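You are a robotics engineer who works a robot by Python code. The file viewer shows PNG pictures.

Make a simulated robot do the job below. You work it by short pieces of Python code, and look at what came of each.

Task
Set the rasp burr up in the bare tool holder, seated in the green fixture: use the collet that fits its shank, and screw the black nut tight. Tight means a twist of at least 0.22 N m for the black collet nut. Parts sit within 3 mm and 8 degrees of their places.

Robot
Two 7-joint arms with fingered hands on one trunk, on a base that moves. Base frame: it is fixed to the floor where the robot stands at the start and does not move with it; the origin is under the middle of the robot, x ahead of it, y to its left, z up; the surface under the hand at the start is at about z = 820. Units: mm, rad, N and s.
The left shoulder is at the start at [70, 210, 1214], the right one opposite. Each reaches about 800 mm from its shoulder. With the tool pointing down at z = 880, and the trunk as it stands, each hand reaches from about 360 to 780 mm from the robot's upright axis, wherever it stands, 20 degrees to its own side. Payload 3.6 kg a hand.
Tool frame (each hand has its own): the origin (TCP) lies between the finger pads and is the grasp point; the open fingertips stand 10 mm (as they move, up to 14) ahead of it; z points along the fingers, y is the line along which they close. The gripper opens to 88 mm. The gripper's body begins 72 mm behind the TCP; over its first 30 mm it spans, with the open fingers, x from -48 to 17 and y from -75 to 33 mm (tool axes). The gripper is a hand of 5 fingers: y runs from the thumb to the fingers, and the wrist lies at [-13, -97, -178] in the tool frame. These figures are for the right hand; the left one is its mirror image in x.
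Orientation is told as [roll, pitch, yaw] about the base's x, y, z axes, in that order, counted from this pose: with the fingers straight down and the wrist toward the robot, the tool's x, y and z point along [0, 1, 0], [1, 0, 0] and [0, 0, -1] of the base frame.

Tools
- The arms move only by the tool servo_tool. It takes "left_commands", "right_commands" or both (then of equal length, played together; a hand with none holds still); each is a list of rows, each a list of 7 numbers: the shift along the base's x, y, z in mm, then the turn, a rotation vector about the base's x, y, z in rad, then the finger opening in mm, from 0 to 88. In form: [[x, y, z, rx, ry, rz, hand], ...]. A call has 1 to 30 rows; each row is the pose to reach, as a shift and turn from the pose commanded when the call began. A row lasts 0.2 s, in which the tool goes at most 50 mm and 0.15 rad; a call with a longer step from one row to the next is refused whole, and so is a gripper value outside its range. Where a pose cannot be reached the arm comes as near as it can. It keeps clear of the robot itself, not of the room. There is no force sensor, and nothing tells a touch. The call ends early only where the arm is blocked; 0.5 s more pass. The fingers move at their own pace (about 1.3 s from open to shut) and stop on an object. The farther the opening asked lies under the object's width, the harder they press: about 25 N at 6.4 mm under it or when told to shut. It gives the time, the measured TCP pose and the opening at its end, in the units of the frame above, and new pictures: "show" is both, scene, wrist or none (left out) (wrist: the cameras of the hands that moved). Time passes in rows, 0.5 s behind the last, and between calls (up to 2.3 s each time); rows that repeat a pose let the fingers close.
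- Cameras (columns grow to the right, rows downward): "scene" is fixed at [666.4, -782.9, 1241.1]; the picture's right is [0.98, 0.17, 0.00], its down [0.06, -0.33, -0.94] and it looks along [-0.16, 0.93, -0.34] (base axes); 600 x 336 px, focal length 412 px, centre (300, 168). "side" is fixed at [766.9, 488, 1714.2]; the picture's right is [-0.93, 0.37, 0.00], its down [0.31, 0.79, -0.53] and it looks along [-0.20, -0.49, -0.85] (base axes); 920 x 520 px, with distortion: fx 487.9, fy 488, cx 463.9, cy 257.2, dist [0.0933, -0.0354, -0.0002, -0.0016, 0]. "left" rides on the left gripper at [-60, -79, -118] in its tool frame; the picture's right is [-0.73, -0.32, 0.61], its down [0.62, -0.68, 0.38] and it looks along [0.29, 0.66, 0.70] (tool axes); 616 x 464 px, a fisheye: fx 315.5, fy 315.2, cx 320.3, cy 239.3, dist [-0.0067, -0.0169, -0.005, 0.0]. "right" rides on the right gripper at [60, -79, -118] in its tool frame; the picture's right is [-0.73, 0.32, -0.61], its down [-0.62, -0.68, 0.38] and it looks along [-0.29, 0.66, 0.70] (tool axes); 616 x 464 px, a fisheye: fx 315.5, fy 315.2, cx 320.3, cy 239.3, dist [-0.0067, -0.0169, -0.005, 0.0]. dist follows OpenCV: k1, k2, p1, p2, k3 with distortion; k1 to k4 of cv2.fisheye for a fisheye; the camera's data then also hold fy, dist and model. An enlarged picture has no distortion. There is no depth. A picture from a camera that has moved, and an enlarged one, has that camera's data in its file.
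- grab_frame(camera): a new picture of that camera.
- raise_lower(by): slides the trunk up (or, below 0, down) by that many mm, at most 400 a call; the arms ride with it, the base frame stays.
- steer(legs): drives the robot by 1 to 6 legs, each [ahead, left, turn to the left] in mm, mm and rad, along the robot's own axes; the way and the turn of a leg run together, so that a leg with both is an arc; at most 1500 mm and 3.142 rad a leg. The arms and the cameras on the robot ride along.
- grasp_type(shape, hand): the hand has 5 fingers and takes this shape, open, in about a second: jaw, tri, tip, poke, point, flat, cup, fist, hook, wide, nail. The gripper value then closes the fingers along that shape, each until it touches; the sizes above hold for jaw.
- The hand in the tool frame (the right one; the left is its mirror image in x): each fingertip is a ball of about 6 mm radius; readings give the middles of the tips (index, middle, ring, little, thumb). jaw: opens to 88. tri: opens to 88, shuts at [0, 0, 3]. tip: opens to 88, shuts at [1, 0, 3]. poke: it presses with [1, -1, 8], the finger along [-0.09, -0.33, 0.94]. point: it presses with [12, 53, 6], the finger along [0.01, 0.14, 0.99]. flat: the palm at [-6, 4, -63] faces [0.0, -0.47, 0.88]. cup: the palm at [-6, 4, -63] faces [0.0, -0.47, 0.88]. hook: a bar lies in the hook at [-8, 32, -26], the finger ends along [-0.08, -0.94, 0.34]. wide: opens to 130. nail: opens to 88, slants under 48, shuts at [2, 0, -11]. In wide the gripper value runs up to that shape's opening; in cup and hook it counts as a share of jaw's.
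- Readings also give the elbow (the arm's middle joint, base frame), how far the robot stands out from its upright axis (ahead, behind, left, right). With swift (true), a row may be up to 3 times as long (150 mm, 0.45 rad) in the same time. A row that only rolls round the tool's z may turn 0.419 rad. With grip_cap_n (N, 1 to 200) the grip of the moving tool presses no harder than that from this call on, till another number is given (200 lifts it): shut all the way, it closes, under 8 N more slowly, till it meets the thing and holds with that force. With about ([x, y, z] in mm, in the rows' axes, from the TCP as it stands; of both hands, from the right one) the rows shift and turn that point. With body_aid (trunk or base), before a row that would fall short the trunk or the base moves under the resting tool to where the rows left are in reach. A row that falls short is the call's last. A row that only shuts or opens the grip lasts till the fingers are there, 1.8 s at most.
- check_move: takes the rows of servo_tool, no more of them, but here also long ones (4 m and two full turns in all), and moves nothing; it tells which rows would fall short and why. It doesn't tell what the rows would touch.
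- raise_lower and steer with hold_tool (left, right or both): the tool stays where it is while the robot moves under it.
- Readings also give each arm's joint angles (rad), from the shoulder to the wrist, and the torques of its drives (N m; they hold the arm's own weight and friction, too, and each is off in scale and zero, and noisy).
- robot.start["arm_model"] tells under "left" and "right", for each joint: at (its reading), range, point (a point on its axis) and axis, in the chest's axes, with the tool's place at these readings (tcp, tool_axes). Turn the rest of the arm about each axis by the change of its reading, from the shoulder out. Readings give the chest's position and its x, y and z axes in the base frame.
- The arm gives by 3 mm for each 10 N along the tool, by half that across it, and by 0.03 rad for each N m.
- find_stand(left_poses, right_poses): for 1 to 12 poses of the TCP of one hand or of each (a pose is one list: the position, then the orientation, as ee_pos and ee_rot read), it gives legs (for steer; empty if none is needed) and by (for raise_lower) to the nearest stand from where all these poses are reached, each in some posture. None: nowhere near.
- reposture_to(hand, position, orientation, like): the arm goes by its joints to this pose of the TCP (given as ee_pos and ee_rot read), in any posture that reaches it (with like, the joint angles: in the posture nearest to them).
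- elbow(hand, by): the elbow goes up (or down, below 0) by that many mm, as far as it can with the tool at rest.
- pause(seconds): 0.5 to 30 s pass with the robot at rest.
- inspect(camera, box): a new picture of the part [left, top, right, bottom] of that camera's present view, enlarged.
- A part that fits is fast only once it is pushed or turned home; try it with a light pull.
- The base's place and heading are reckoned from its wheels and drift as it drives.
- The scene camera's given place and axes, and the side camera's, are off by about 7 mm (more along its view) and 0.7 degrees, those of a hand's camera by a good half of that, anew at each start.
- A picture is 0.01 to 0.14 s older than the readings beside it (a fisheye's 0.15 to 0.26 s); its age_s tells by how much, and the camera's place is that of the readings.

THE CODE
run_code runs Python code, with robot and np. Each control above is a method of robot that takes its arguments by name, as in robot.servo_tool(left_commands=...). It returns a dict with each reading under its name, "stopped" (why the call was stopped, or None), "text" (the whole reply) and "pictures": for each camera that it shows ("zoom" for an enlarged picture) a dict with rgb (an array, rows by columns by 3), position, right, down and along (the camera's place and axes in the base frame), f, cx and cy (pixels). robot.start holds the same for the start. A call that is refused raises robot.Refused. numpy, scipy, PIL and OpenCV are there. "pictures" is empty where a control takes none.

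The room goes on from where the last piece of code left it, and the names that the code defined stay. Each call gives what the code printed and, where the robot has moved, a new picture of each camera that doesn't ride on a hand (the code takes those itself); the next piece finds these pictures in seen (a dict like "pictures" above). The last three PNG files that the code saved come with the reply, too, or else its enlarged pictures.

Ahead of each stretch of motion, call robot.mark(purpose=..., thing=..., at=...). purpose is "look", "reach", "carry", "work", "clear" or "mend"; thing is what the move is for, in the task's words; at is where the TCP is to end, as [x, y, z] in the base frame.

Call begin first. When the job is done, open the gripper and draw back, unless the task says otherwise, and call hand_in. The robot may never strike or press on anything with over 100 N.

Request:
begin()

```text
The code runs in /workdir/runs/start0.
clock: 0.0
left_ee_pos: [518.1, 235.1, 1094.7]
left_ee_rot: [0.0, 0.003, 0.0]
left_grip_width: 87.6
left_shape: jaw
left_fingertips: [[-4.7, 48.8, 1.9], [8.6, 50.7, 3.6], [23.0, 50.0, 0.2], [36.3, 48.4, -15.9], [0.1, -49.7, 1.6]]
left_joint angles: [1.503, 1.087, -1.29, 2.072, 1.115, -1.412, 0.976]
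left_joint torques: [6.85, 0.1, 6.95, 0.25, -0.44, 0.32, 0.05]
left_elbow: [240.7, 470.0, 1210.1]
right_ee_pos: [485.7, -290.8, 1081.9]
right_ee_rot: [-0.002, 0.0, 0.002]
right_grip_width: 87.6
right_shape: jaw
right_fingertips: [[5.1, 49.4, 2.6], [-9.0, 51.1, 2.4], [-22.9, 49.9, -0.7], [-35.6, 47.0, -15.8], [0.5, -50.0, 1.2]]
right_joint angles: [-0.339, 2.281, 0.183, 2.164, 1.367, -0.613, 1.138]
right_joint torques: [6.8, 5.06, 2.98, -2.65, -0.33, 0.18, -0.09]
right_elbow: [166.8, -436.9, 1395.4]
trunk travel left (down, up): [-750.0, 190.0]
robot x, y, heading: [2.3, 1.2, -0.002]
stands out: [582.0, 267.0, 539.0, 518.0]
chest position: [3.4, -0.7, 1214.3]
chest axes: [[1.0, 0.0, -0.0024], [0.0, 1.0, 0.0], [0.0024, 0.0, 1.0]]
at 0 s; pictures: scene, side
```

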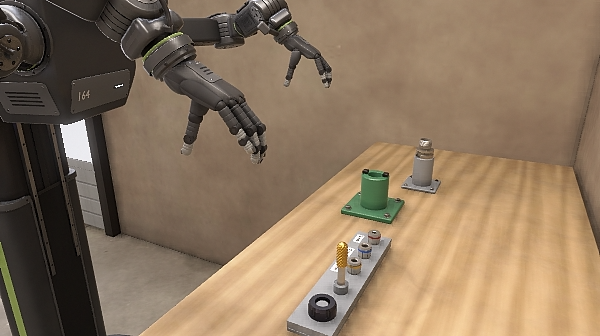

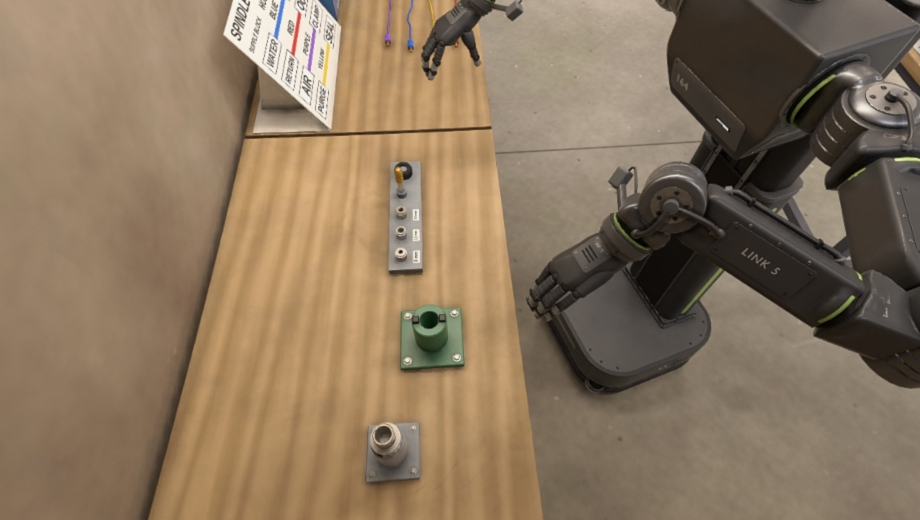

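```python
from PIL import Image
import cv2
print(robot.start.keys())
print(robot.start['arm_model'])
def save(p,name): Image.fromarray(p['rgb']).save(name)
Z={}
for n,cam,box in [('s_rack','side',[360,150,460,280]),('s_fix','side',[385,290,485,380]),('s_hold','side',[350,410,440,495])]:
    r=robot.inspect(camera=cam,box=box)
    Z[n]=r['pictures']['zoom']; save(Z[n],n+'.png')
    print({k:v for k,v in Z[n].items() if k!='rgb'},Z[n]['rgb'].shape)
```

```text
dict_keys(['stopped', 'text', 'clock', 'left_ee_pos', 'left_ee_rot', 'left_grip_width', 'left_shape', 'left_fingertips', 'left_joint angles', 'left_joint torques', 'left_elbow', 'right_ee_pos', 'right_ee_rot', 'right_grip_width', 'right_shape', 'right_fingertips', 'right_joint angles', 'right_joint torques', 'right_elbow', 'trunk travel left (down, up)', 'robot x, y, heading', 'stands out', 'chest position', 'chest axes', 'pictures', 'arm_model'])
{'left': {'at': [1.5036, 1.08664, -1.28997, 2.07223, 1.11509, -1.4118, 0.97581], 'range': [[-1.15192, 2.96706], [-0.40143, 2.56563], [-2.56563, 2.56563], [0.03491, 2.51327], [-2.86234, 2.86234], [-1.41372, 1.41372], [-3.00197, 3.00197]], 'point': [[67.1, 142.4, 0.3], [67.1, 210.3, 0.3], [109.9, 291.8, -2.5], [234.8, 468.8, -2.5], [308.8, 409.0, 19.2], [415.1, 247.1, 60.6], [448.4, 247.1, 16.7]], 'axis': [[0.0, -1.0, 0.0], [0.0649, 0.0, 0.9979], [-0.4645, -0.885, 0.0302], [0.1824, -0.129, -0.9747], [-0.5367, 0.8176, -0.2086], [-0.6595, -0.5607, -0.5007], [-0.6047, 0.0, 0.7965]], 'slides': [False, False, False, False, False, False, False], 'tcp': [512.6, 234.4, -116.9], 'tool_axes': [[-0.0001, 1.0, -0.0001], [1.0, 0.0001, 0.0036], [0.0036, -0.0001, -1.0]]}, 'right': {'at': [-0.33859, 2.28132, 0.18239, 2.16351, 1.36589, -0.61244, 1.13726], 'range': [[-1.15192, 2.96706], [-0.40143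, 2.56563], [-2.56563, 2.56563], [0.03491, 2.51327], [-2.86234, 2.86234], [-1.41372, 1.41372], [-3.00197, 3.00197]], 'point': [[67.1, -142.3, 0.3], [67.1, -210.2, 0.3], [86.9, -280.0, 57.0], [161.5, -439.3, 183.6], [246.6, -407.1, 148.2], [382.7, -303.8, 48.1], [416.0, -303.8, 4.3]], 'axis': [[0.0, -1.0, 0.0], [-0.944, 0.0, 0.3299], [0.2152, -0.7579, 0.6158], [0.0746, 0.6415, 0.7635], [0.6874, 0.5216, -0.5054], [0.7225, -0.4203, 0.5489], [0.6049, -0.0001, -0.7963]], 'slides': [False, False, False, False, False, False, False], 'tcp': [480.3, -291.2, -129.4], 'tool_axes': [[0.0002, 1.0, 0.0001], [1.0, -0.0002, 0.0039], [0.0039, 0.0001, -1.0]]}}
{'position': array([ 766.9,  488. , 1714.2]), 'right': array([-0.9291,  0.3698,  0.    ]), 'down': array([ 0.3138,  0.7883, -0.5293]), 'along': array([-0.1958, -0.4918, -0.8484]), 'f': 1949.8, 'cx': 674.1, 'cy': 426.3, 'age_s': 0.108} (518, 920, 3)
{'position': array([ 766.9,  488. , 1714.2]), 'right': array([-0.9291,  0.3698,  0.    ]), 'down': array([ 0.3138,  0.7883, -0.5293]), 'along': array([-0.1958, -0.4918, -0.8484]), 'f': 2826.1, 'cx': 626.5, 'cy': -189.6, 'age_s': 0.108} (518, 920, 3)
{'position': array([ 766.9,  488. , 1714.2]), 'right': array([-0.9291,  0.3698,  0.    ]), 'down': array([ 0.3138,  0.7883, -0.5293]), 'along': array([-0.1958, -0.4918, -0.8484]), 'f': 3058.8, 'cx': 884.6, 'cy': -944.9, 'age_s': 0.108} (518, 920, 3)
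at 0 s; pictures: s_rack.png, s_fix.png, s_hold.png
```

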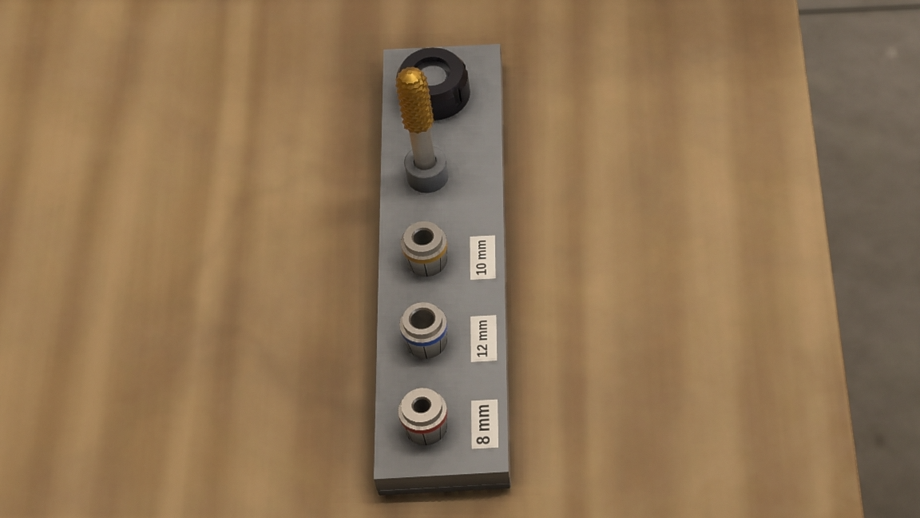

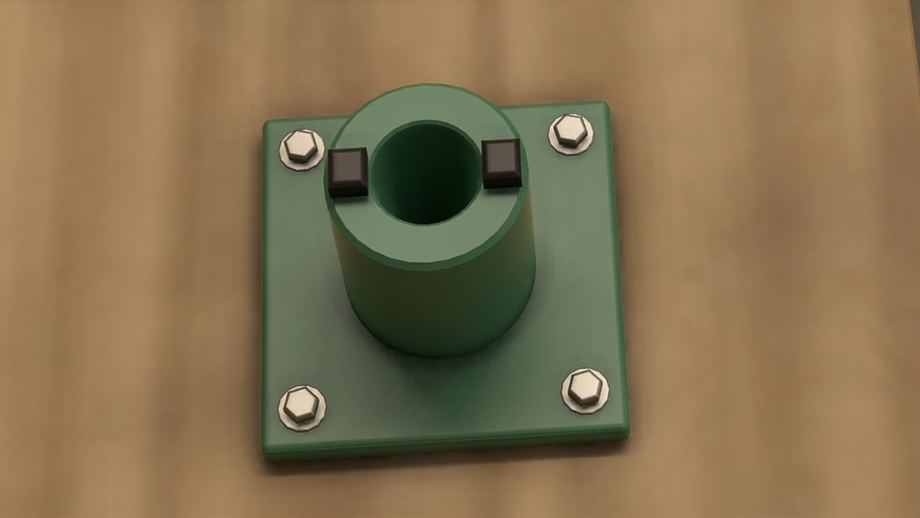

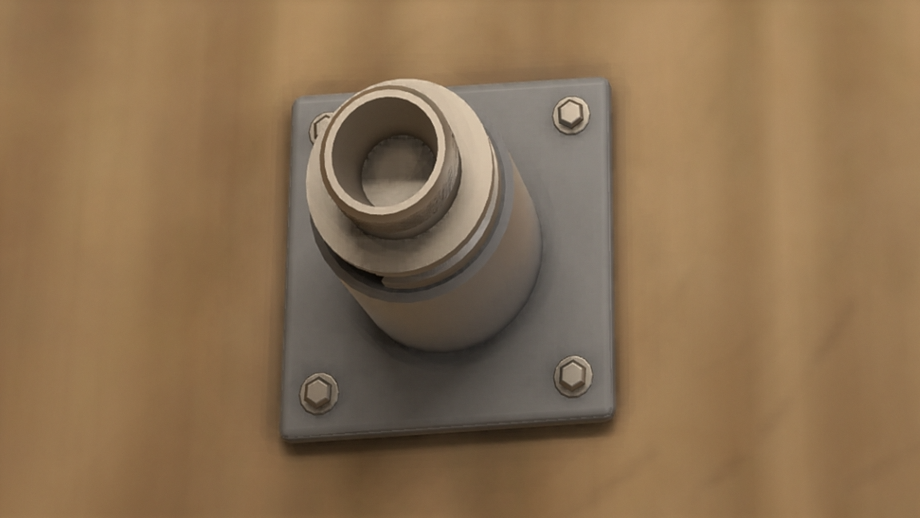

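```python
for n,cam,box in [('c_rack','scene',[280,220,400,336]),('c_fix','scene',[335,160,415,230]),('c_hold','scene',[390,130,460,200])]:
    r=robot.inspect(camera=cam,box=box)
    Z[n]=r['pictures']['zoom']; save(Z[n],n+'.png')
    print({k:v for k,v in Z[n].items() if k!='rgb'},Z[n]['rgb'].shape)
```

```text
{'position': array([ 666.4, -782.9, 1241.1]), 'right': array([0.985 , 0.1728, 0.    ]), 'down': array([ 0.0583, -0.3325, -0.9413]), 'along': array([-0.1627,  0.9271, -0.3376]), 'f': 1192.8, 'cx': 184.1, 'cy': -150.6, 'age_s': 0.104} (336, 600, 3)
{'position': array([ 666.4, -782.9, 1241.1]), 'right': array([0.985 , 0.1728, 0.    ]), 'down': array([ 0.0583, -0.3325, -0.9413]), 'along': array([-0.1627,  0.9271, -0.3376]), 'f': 1976.6, 'cx': -60.0, 'cy': 38.4, 'age_s': 0.104} (336, 600, 3)
{'position': array([ 666.4, -782.9, 1241.1]), 'right': array([0.985 , 0.1728, 0.    ]), 'down': array([ 0.0583, -0.3325, -0.9413]), 'along': array([-0.1627,  0.9271, -0.3376]), 'f': 1976.6, 'cx': -300.0, 'cy': 182.4, 'age_s': 0.104} (336, 600, 3)
at 0 s; pictures: c_rack.png, c_fix.png, c_hold.png
```

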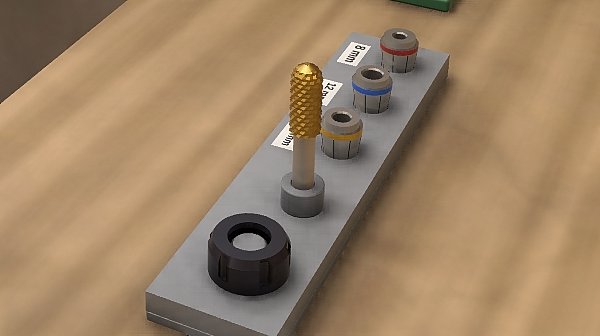

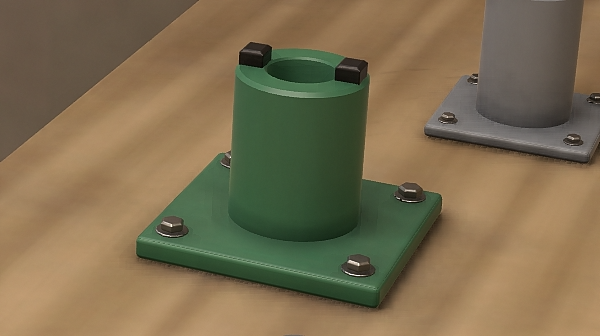

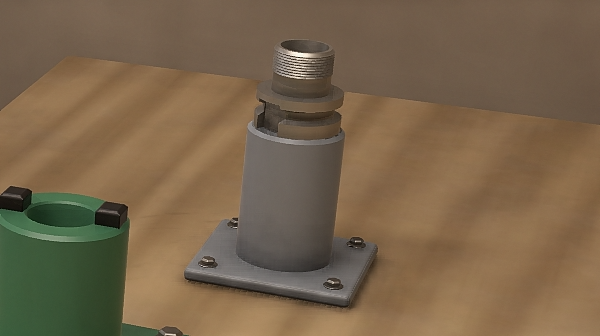

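```python
def zoom(n,cam,box,up=1):
    r=robot.inspect(camera=cam,box=box)
    Z[n]=r['pictures']['zoom']
    im=Image.fromarray(Z[n]['rgb'])
    if up!=1: im=im.resize((im.width*up,im.height*up),Image.BICUBIC)
    im.save(n+'.png')
    print(n,{k:v for k,v in Z[n].items() if k in('f','cx','cy')},Z[n]['rgb'].shape)
zoom('c_hold2','scene',[400,132,450,170],2)
zoom('c_col','scene',[325,225,395,282],2)
zoom('c_nut','scene',[300,268,360,328],2)
```

```text
c_hold2 {'f': 3641.2, 'cx': -805.3, 'cy': 318.3} (336, 600, 3)
c_col {'f': 2427.4, 'cx': -53.7, 'cy': -336.0} (336, 600, 3)
c_nut {'f': 2306.1, 'cx': 132.0, 'cy': -560.0} (336, 600, 3)
at 0 s; pictures: c_hold2.png, c_col.png, c_nut.png
```

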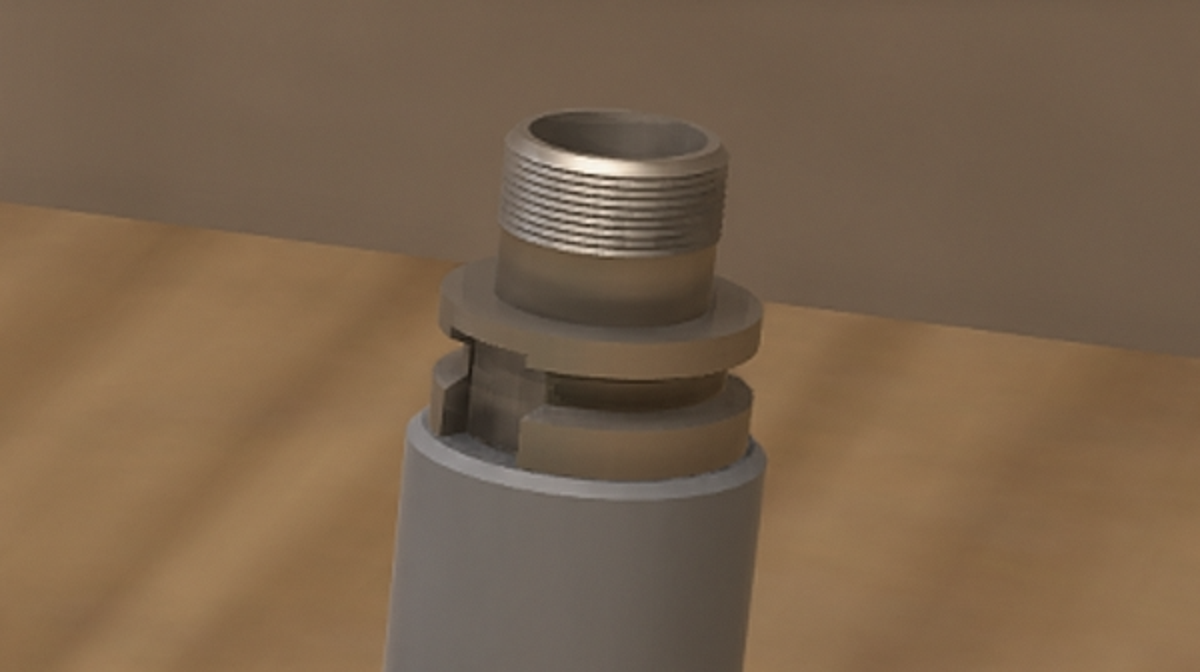

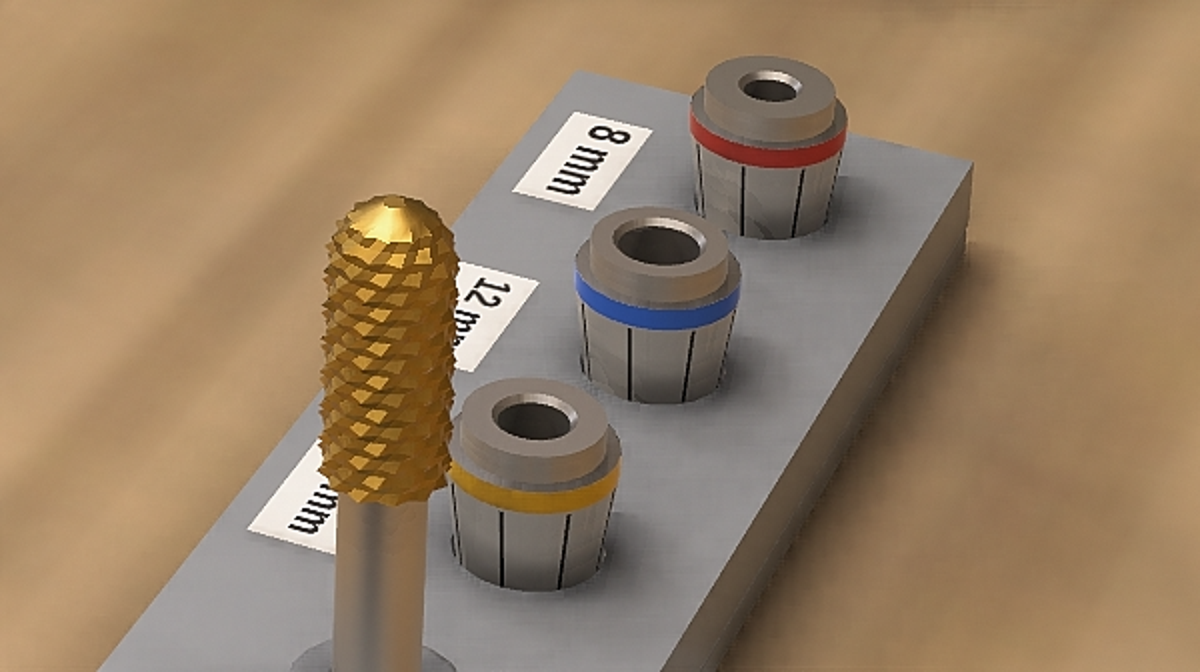

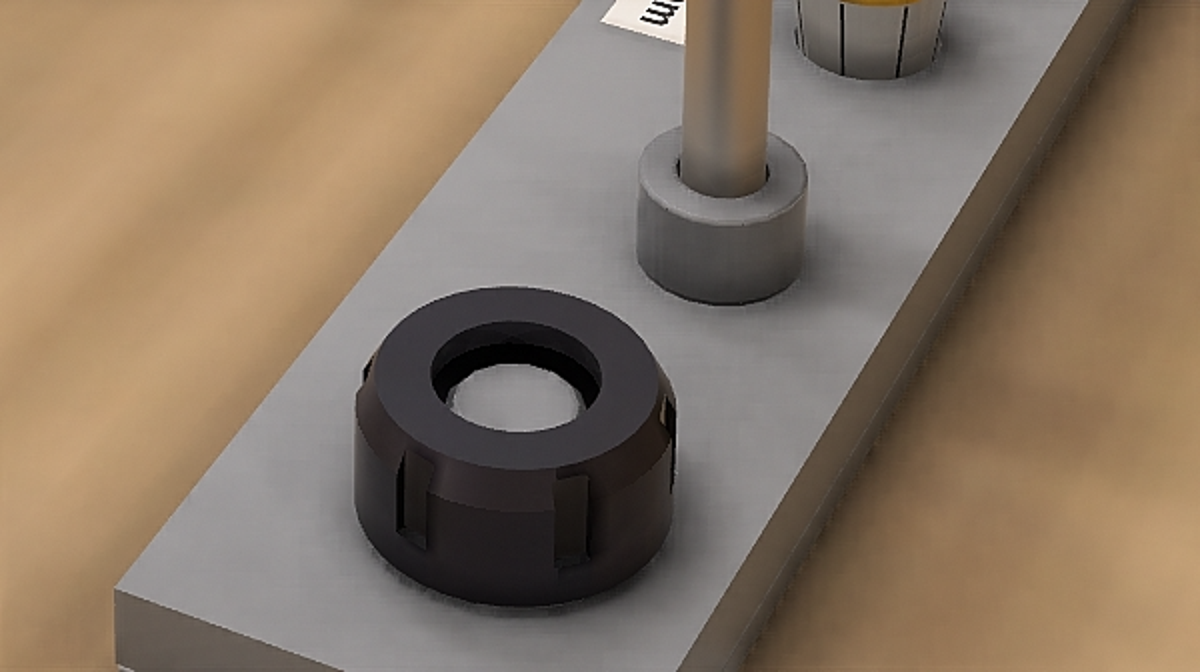

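```python
def ray(p,u,v):
    d=np.array(p['right'])*(u-p['cx'])/p['f']+np.array(p['down'])*(v-p['cy'])/p['f']+np.array(p['along'])
    return np.array(p['position'],float),d/np.linalg.norm(d)
def tri(*rs):
    A=np.zeros((3,3));b=np.zeros(3)
    for o,d in rs:
        M=np.eye(3)-np.outer(d,d);A+=M;b+=M@o
    X=np.linalg.solve(A,b)
    return X,[round(float(np.linalg.norm(np.cross(X-o,d))),1) for o,d in rs]
def onz(p,u,v,z):
    o,d=ray(p,u,v);return o+d*(z-o[2])/d[2]
def proj(p,X):
    d=np.array(X)-p['position'];z=d@p['along']
    return np.array([p['cx']+p['f']*(d@p['right'])/z,p['cy']+p['f']*(d@p['down'])/z])
np.set_printoptions(precision=2,suppress=True,linewidth=150)
pairs={'c8':(('s_rack',422,405),('c_col',770/2,87/2)),'c12':(('s_rack',423,318),('c_col',659/2,242/2)),'c10':(('s_rack',422,236),('c_col',534/2,416/2)),
'tip':(('s_rack',411,73),('c_col',392/2,200/2)),'nut':(('s_rack',433,71),('c_nut',517/2,377/2)),
'fix':(('s_fix',426,172),('c_fix',301,70)),'hold':(('s_hold',384,152),('c_hold2',618/2,135/2)),
'rackA':(('s_rack',375,479),('c_col',973/2,162/2)),'rackB':(('s_rack',508,472),('c_col',578/2,70/2)),'rackC':(('s_rack',500,44),('c_nut',115/2,589/2)),
'keyF':(('s_fix',347,165),('c_fix',351,63)),'keyN':(('s_fix',502,156),('c_fix',255,47)),
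'b1':(('s_fix',301,145),('c_fix',358,259)),'b2':(('s_fix',570,129),('c_fix',172,221)),'b3':(('s_fix',301,403),('c_fix',410,187)),
'h1':(('s_hold',571,111),('c_hold',207,259)),'h2':(('s_hold',318,390),('c_hold',357,240)),
}
for k,(a,b) in pairs.items():
    print(k,*tri(ray(Z[a[0]],*a[1:]),ray(Z[b[0]],*b[1:])))
```

```text
c8 [686.14 -68.45 858.93] [0.5, 0.5]
c12 [ 669.19 -120.99  858.99] [0.0, 0.0]
c10 [ 652.83 -173.57  859.28] [0.0, 0.0]
tip [ 633.99 -230.08  924.76] [0.6, 0.6]
nut [ 611.19 -288.02  857.32] [1.6, 1.6]
fix [685.69 120.35 906.78] [2.1, 2.1]
hold [814.05 289.88 949.55] [3.5, 3.5]
rackA [720.79 -47.96 837.13] [0.6, 0.6]
rackB [654.76 -26.62 836.73] [0.7, 0.7]
rackC [ 562.98 -312.23  836.76] [1.5, 1.5]
keyF [708.45 112.75 914.69] [2.0, 2.0]
keyN [663.01 127.44 914.54] [1.9, 1.9]
b1 [715.58  63.3  836.74] [1.6, 1.6]
b2 [628.16  91.13 836.05] [1.5, 1.5]
b3 [743.71 150.64 836.85] [2.2, 2.2]
h1 [770.53 267.66 831.09] [3.0, 3.0]
h2 [856.38 311.6  831.53] [3.1, 3.1]
at 0 s; pictures: none, as the robot has not moved
```

```python
G={}
for cam in ['left','right']:
    r=robot.grab_frame(camera=cam); G[cam+'0']=r['pictures'][cam]; save(G[cam+'0'],cam+'0.png')
    print({k:v for k,v in G[cam+'0'].items() if k!='rgb'})
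```

```text
{'position': array([ 440.4,  173.5, 1213.6]), 'right': array([-0.32, -0.73, -0.61]), 'down': array([-0.68,  0.62, -0.38]), 'along': array([ 0.66,  0.29, -0.7 ]), 'f': 315.5, 'cx': 320.3, 'cy': 239.3, 'fy': 315.2, 'dist': array([-0.01, -0.02, -0.01,  0.  ]), 'model': 'fisheye', 'age_s': 0.18}
{'position': array([ 407.5, -231.3, 1199.9]), 'right': array([ 0.32, -0.73,  0.61]), 'down': array([-0.68, -0.62, -0.38]), 'along': array([ 0.66, -0.29, -0.7 ]), 'f': 315.5, 'cx': 320.3, 'cy': 239.3, 'fy': 315.2, 'dist': array([-0.01, -0.02, -0.01,  0.  ]), 'model': 'fisheye', 'age_s': 0.208}
at 0 s; pictures: left0.png, right0.png
```

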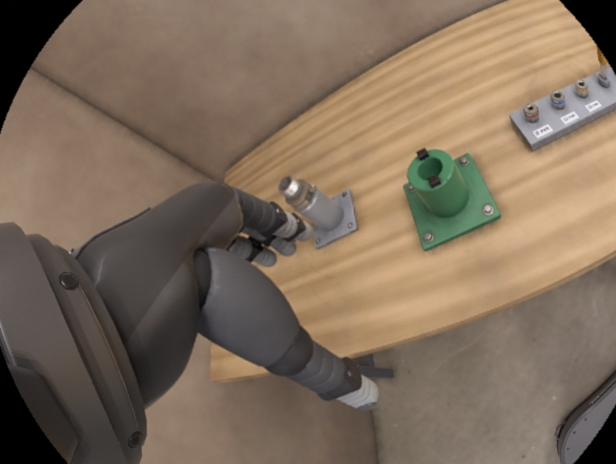

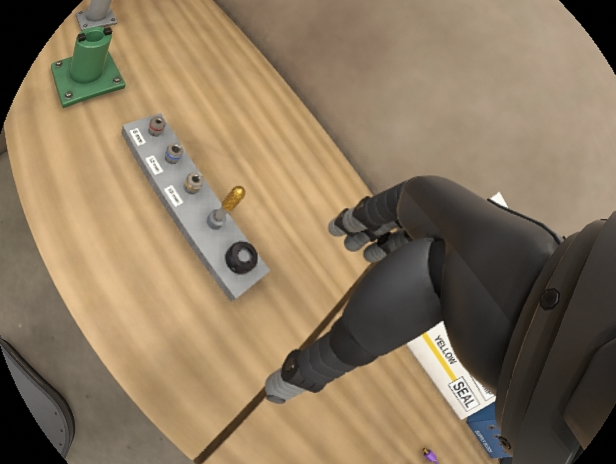

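```python
zoom('l_hold','left',[270,165,365,255],2)
zoom('l_fix','left',[395,140,510,255],2)
zoom('r_rack','right',[115,105,280,305],2)
for n in ['l_hold','l_fix','r_rack']: print({k:v for k,v in Z[n].items() if k!='rgb'})
```

```text
l_hold {'f': 1989.6, 'cx': 326.0, 'cy': 498.9} (616, 616, 3)
l_fix {'f': 1282.6, 'cx': -310.2, 'cy': 513.8} (616, 616, 3)
r_rack {'f': 769.4, 'cx': 680.4, 'cy': 422.6} (616, 616, 3)
{'position': array([ 440.4,  173.5, 1213.6]), 'right': array([-0.32, -0.73, -0.61]), 'down': array([-0.68,  0.62, -0.38]), 'along': array([ 0.66,  0.29, -0.7 ]), 'f': 1989.6, 'cx': 326.0, 'cy': 498.9, 'age_s': 0.18}
{'position': array([ 440.4,  173.5, 1213.6]), 'right': array([-0.32, -0.73, -0.61]), 'down': array([-0.68,  0.62, -0.38]), 'along': array([ 0.66,  0.29, -0.7 ]), 'f': 1282.6, 'cx': -310.2, 'cy': 513.8, 'age_s': 0.18}
{'position': array([ 407.5, -231.3, 1199.9]), 'right': array([ 0.32, -0.73,  0.61]), 'down': array([-0.68, -0.62, -0.38]), 'along': array([ 0.66, -0.29, -0.7 ]), 'f': 769.4, 'cx': 680.4, 'cy': 422.6, 'age_s': 0.208}
at 0 s; pictures: l_hold.png, l_fix.png, r_rack.png
```

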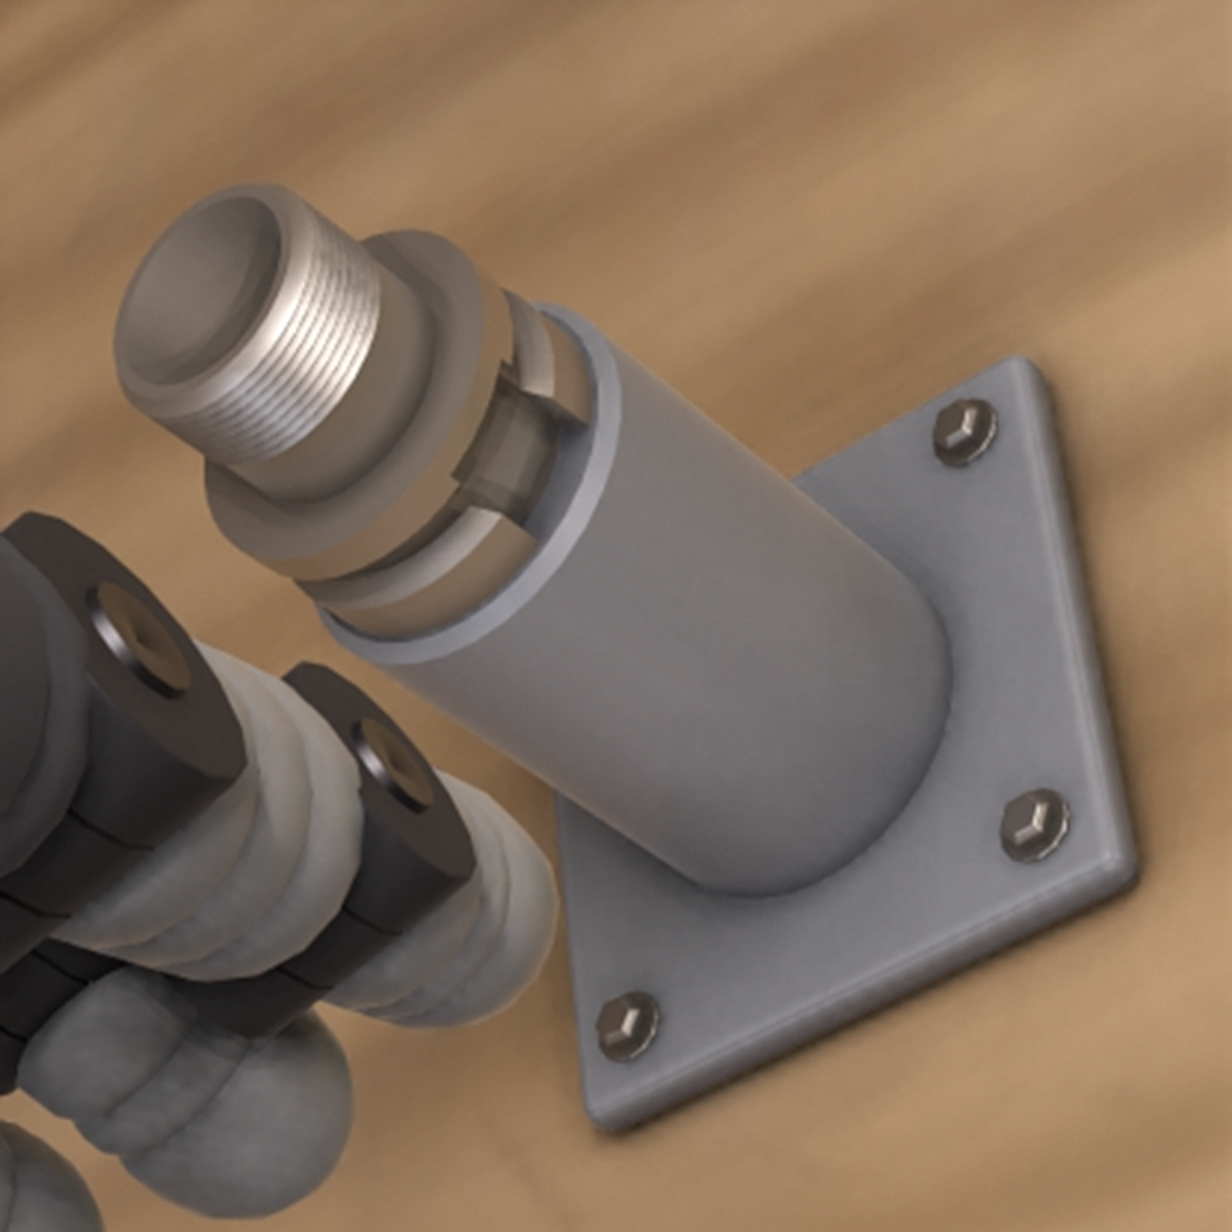

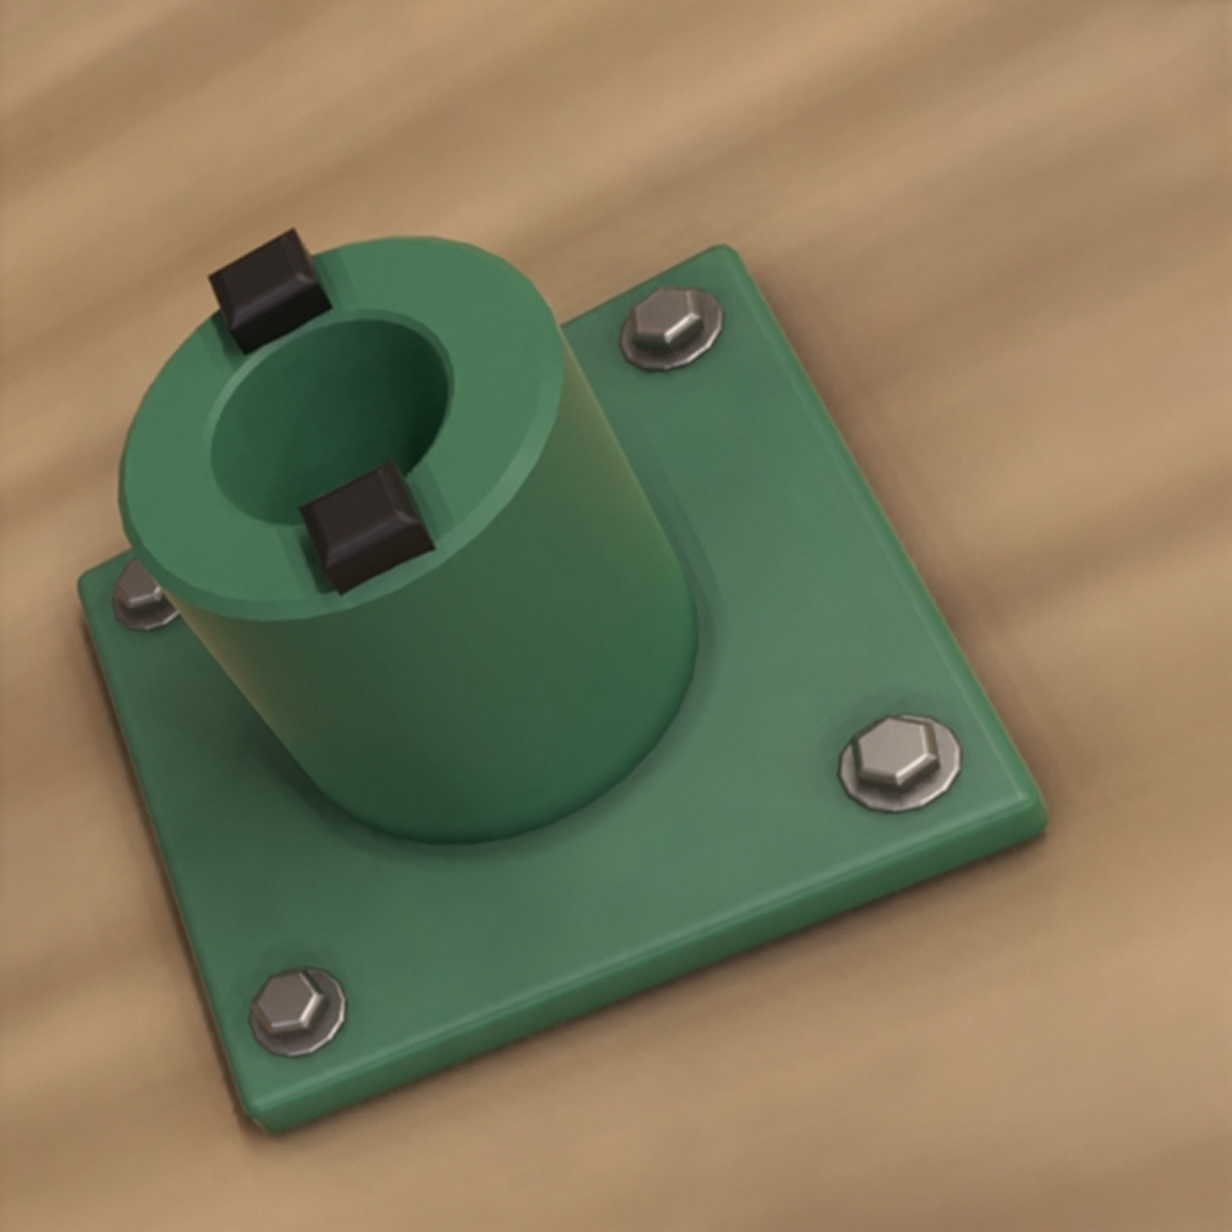

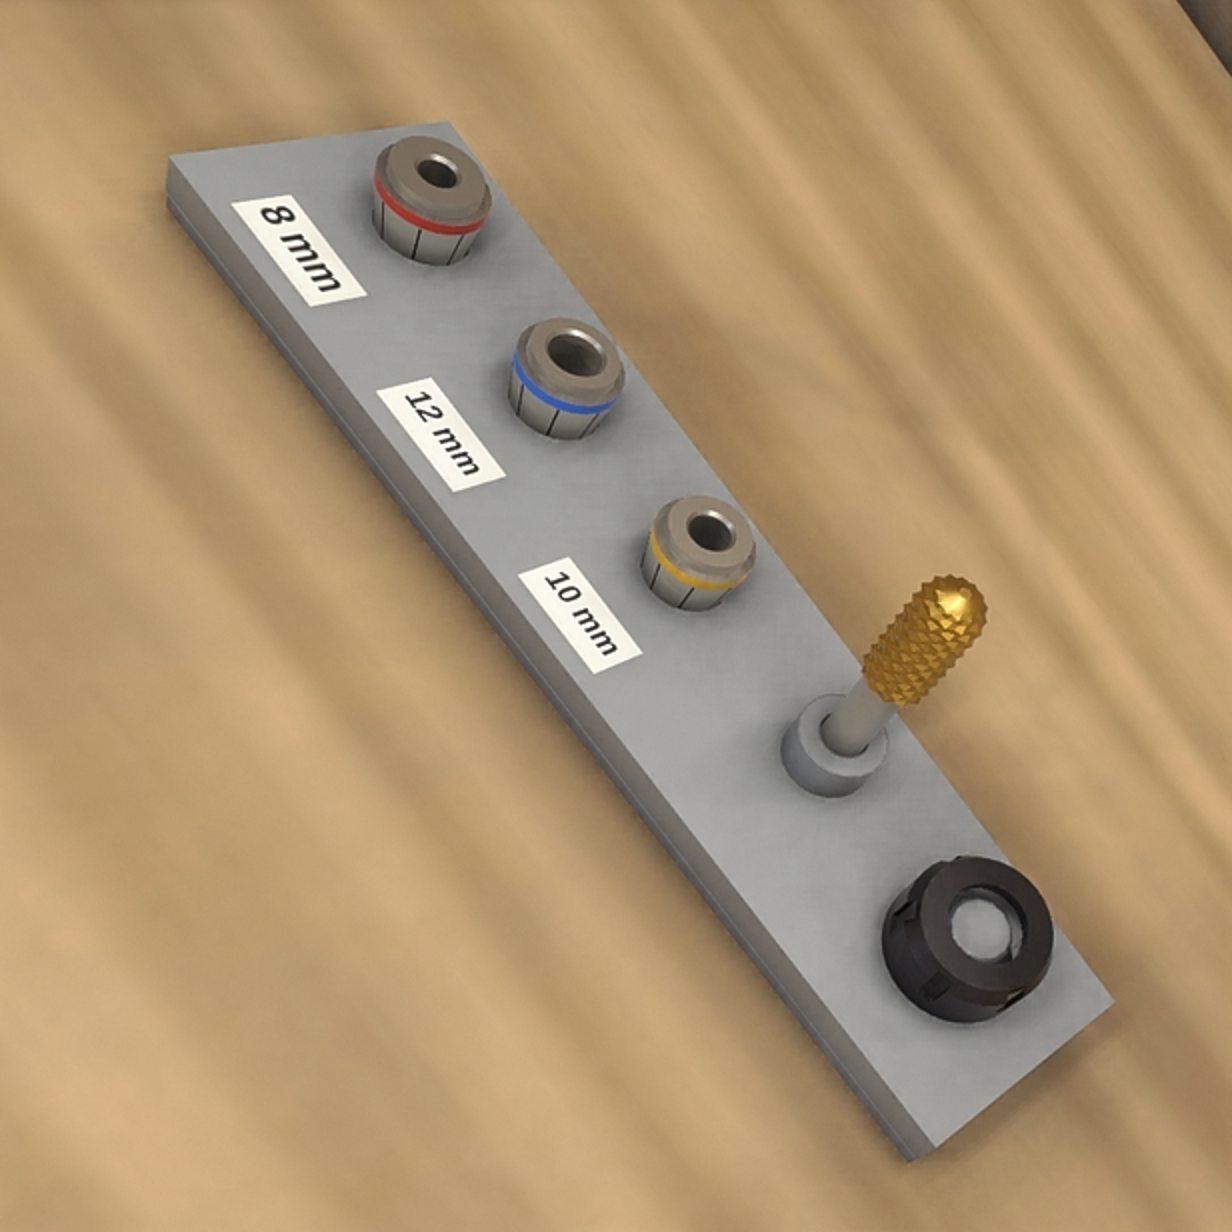

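```python
from scipy.spatial.transform import Rotation as Rot
from scipy.optimize import least_squares
obs=[] # (image, name, u, v)
def add(im,s,**kw):
    for k,(u,v) in kw.items(): obs.append((im,k,(u+0.5)/s-0.5,(v+0.5)/s-0.5))
for k,(a,b) in pairs.items():
    obs.append((a[0],k,a[1],a[2]));obs.append((b[0],k,b[1],b[2]))
add('s_hold',1,h4=(573,373));add('c_hold',1,h3=(334,281));add('s_fix',1,b4=(585,386));add('s_rack',1,rackD=(384,49))
add('l_hold',2,hold=(205,290),h3=(960,430),h1=(1030,822),h4=(622,1025))
add('l_fix',2,b1=(665,313),b2=(893,747),b4=(285,1000),keyF=(258,272),keyN=(355,506),fix=(328,417))
add('r_rack',2,c8=(438,171),c12=(575,352),c10=(709,530),nut=(987,923),rackA=(448,122),rackB=(168,157),rackC=(936,1146),rackD=(1114,1001))
camof=lambda n:{'s':'side','c':'scene','l':'left','r':'right'}[n[0]]
def camR(p): return np.array([p['right'],p['down'],p['along']],float).T
def corr(p,e):
    R=camR(p);q=dict(p);q['position']=np.array(p['position'])+R@e[:3];R2=R@Rot.from_rotvec(e[3:]).as_matrix()
    q['right'],q['down'],q['along']=R2.T;return q
names=sorted({o[1] for o in obs});cams=['side','scene','left','right']
X0={n:tri(*[ray(Z[o[0]],o[2],o[3]) for o in obs if o[1]==n])[0] for n in names}
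def res(x):
    E=dict(zip(cams,x[:24].reshape(4,6)));P=dict(zip(names,x[24:].reshape(-1,3)));r=[]
    C={im:corr(Z[im],E[camof(im)]) for im in {o[0] for o in obs}}
    for im,n,u,v in obs:
        p=C[im];d=np.linalg.norm(P[n]-p['position'])
        r+=list((proj(p,P[n])-[u,v])*d/p['f']/0.4)
    for c in cams:
        s=1 if c in('side','scene') else .55
        r+=list(E[c][:3]/(np.array([4,4,7])*s))+list(E[c][3:]/(0.008*s))
    for g in (['c8','c10','c12'],['rackA','rackB','rackC','rackD'],['b1','b2','b3','b4'],['h1','h2','h3','h4'],['keyF','keyN']):
        z=np.array([P[k][2] for k in g]);r+=list((z-z.mean())/0.1)
    return np.array(r)
s=least_squares(res,np.r_[np.zeros(24),np.concatenate([X0[n] for n in names])],loss='soft_l1',x_scale='jac')
E=dict(zip(cams,s.x[:24].reshape(4,6)));P=dict(zip(names,s.x[24:].reshape(-1,3)))
for c in cams: print(c,E[c][:3],np.degrees(E[c][3:]))
for n in names: print(n,P[n])
print(np.sqrt(np.mean(s.fun[:2*len(obs)]**2))*0.4)
side=robot.start['pictures']['side']
def und(p,u,v):
    K=np.array([[p['f'],0,p['cx']],[0,p.get('fy',p['f']),p['cy']],[0,0,1.]])
    pt=np.array([[[u,v]]],float)
    x=(cv2.fisheye.undistortPoints(pt,K,np.array(p['dist'],float)) if p.get('model')=='fisheye' else cv2.undistortPoints(pt,K,np.array(p['dist'],float)))[0,0]
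    return p['cx']+p['f']*x[0],p['cy']+p['f']*x[1]
for uv in [(497,155),(515,310),(540,515),(246,140),(150,515)]: print(uv,onz(side,*und(side,*uv),820))
for uv in [(550,322),(590,378),(620,385),(700,345)]: print('base',uv,onz(side,*und(side,*uv),200))
```

```text
side [-2.94  1.17 -1.95] [-0.21 -0.36 -0.12]
scene [ 6.07 -2.49 -1.56] [-0.1   0.45  0.26]
left [ 4.35  0.44 -1.59] [ 0.51 -0.14  0.41]
right [-0.66 -0.38 -4.06] [ 0.15 -0.27 -0.02]
b1 [727.36  65.04 836.52]
b2 [639.99  93.24 836.51]
b3 [755.71 152.57 836.51]
b4 [668.32 180.94 836.53]
c10 [ 663.88 -170.77  859.04]
c12 [ 680.66 -118.51  859.04]
c8 [697.73 -66.25 859.03]
fix [697.37 122.35 906.95]
h1 [782.78 269.58 830.1 ]
h2 [869.04 313.52 830.08]
h3 [848.04 249.01 830.07]
h4 [803.86 334.56 830.08]
hold [826.24 291.49 949.02]
keyF [720.25 115.08 914.99]
keyN [674.85 129.64 915.  ]
nut [ 622.26 -285.64  857.21]
rackA [732.5  -46.05 836.75]
rackB [666.24 -24.43 836.73]
rackC [ 573.98 -309.88  836.74]
rackD [ 640.36 -331.53  836.74]
tip [ 645.04 -227.41  924.95]
0.1523795619470405
(497, 155) [ 374.25 -276.73  820.  ]
(515, 310) [511.07 124.65 820.  ]
(540, 515) [626.73 465.44 820.  ]
(246, 140) [ 934.9  -547.35  820.  ]
(150, 515) [1194.02  230.9   820.  ]
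base (550, 322) [243.12 -43.67 200.  ]
base (590, 378) [214.57 172.28 200.  ]
base (620, 385) [139.42 224.83 200.  ]
base (700, 345) [-168.17  203.22  200.  ]
at 0 s; pictures: none, as the robot has not moved
```

```python
def C(n): return corr(Z[n],E[camof(n)])
def projN(p,X):
    d=np.atleast_2d(X)-p['position'];z=d@p['along']
    return np.c_[p['cx']+p['f']*(d@p['right'])/z,p['cy']+p['f']*(d@p['down'])/z]
def circ(c,r,ax=(0,0,1),n=90):
    ax=np.array(ax,float);ax/=np.linalg.norm(ax);a=np.cross(ax,[0,1,0]);a/=np.linalg.norm(a);b=np.cross(ax,a)
    t=np.linspace(0,2*np.pi,n,endpoint=False);return np.array(c)+r*(np.outer(np.cos(t),a)+np.outer(np.sin(t),b))
def overlay(p,curves,name,up=2,pts=(),gam=1.0):
    im=cv2.resize(np.ascontiguousarray(p['rgb']),None,fx=up,fy=up,interpolation=cv2.INTER_CUBIC)
    if gam!=1: im=(255*(im/255.)**gam).astype(np.uint8)
    cols=[(255,0,0),(0,255,255),(255,255,0),(255,0,255),(0,255,0),(0,80,255)]
    for i,cv in enumerate(curves):
        for u,v in (projN(p,cv)+0.5)*up-0.5: cv2.circle(im,(int(round(u*16)),int(round(v*16))),18,cols[i%6],-1,cv2.LINE_AA,4)
    for X in pts:
        u,v=(projN(p,X)[0]+.5)*up-.5;cv2.drawMarker(im,(int(round(u)),int(round(v))),(255,0,0),cv2.MARKER_CROSS,14,1)
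    if name: Image.fromarray(im).save(name)
    return im
def oncyl(p,u,v,c,r):
    o,d=ray(p,u,v);a=d[:2]@d[:2];b=2*(o[:2]-c[:2])@d[:2];cc=(o[:2]-c[:2])@(o[:2]-c[:2])-r*r
    t=(-b-np.sqrt(b*b-4*a*cc))/2/a;X=o+t*d;return X,np.degrees(np.arctan2(X[1]-c[1],X[0]-c[0]))
H=P['hold']
for n,uv in [('l_hold',(588,424)),('l_hold',(540,541)),('l_hold',(556,396)),('l_hold',(502,513)),('l_hold',(502,358)),('l_hold',(452,476)),('c_hold2',(518,467)),('c_hold2',(521,421)),('c_hold2',(441,436)),('c_hold2',(443,391)),('c_hold2',(527,353))]:
    print(n,uv,*oncyl(C(n),uv[0]/2,uv[1]/2,H,23))
hc=lambda z,r:circ([H[0],H[1],z],r)
cv=[hc(949,13),hc(947.5,16),hc(936,16),hc(927,23),hc(922,23),hc(907,23)]
overlay(C('l_hold'),cv,'o1.png');overlay(C('c_hold2'),cv,'o2.png');overlay(C('s_hold'),cv+[hc(925,10),hc(920,10)],'o3.png')
```

```text
l_hold (588, 424) [813.78 272.16 904.27] -122.80571053413674
l_hold (540, 541) [804.18 284.98 903.85] -163.56957218263827
l_hold (556, 396) [814.13 271.94 910.63] -121.78365451510136
l_hold (502, 513) [804.18 284.97 911.18] -163.54594880465555
l_hold (502, 358) [813.7  272.21 920.89] -123.05938566450872
l_hold (452, 476) [804.19 284.95 920.61] -163.4776731143355
c_hold2 (518, 467) [814.17 271.91 903.19] -121.66015865399973
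c_hold2 (521, 421) [813.94 272.05 910.25] -122.32231542450674
c_hold2 (441, 436) [804.34 284.48 903.38] -162.26122145091526
c_hold2 (443, 391) [804.09 285.31 910.15] -164.42348213184064
c_hold2 (527, 353) [813.82 272.13 920.69] -122.69845665005566
at 0 s; pictures: o1.png, o2.png, o3.png
```

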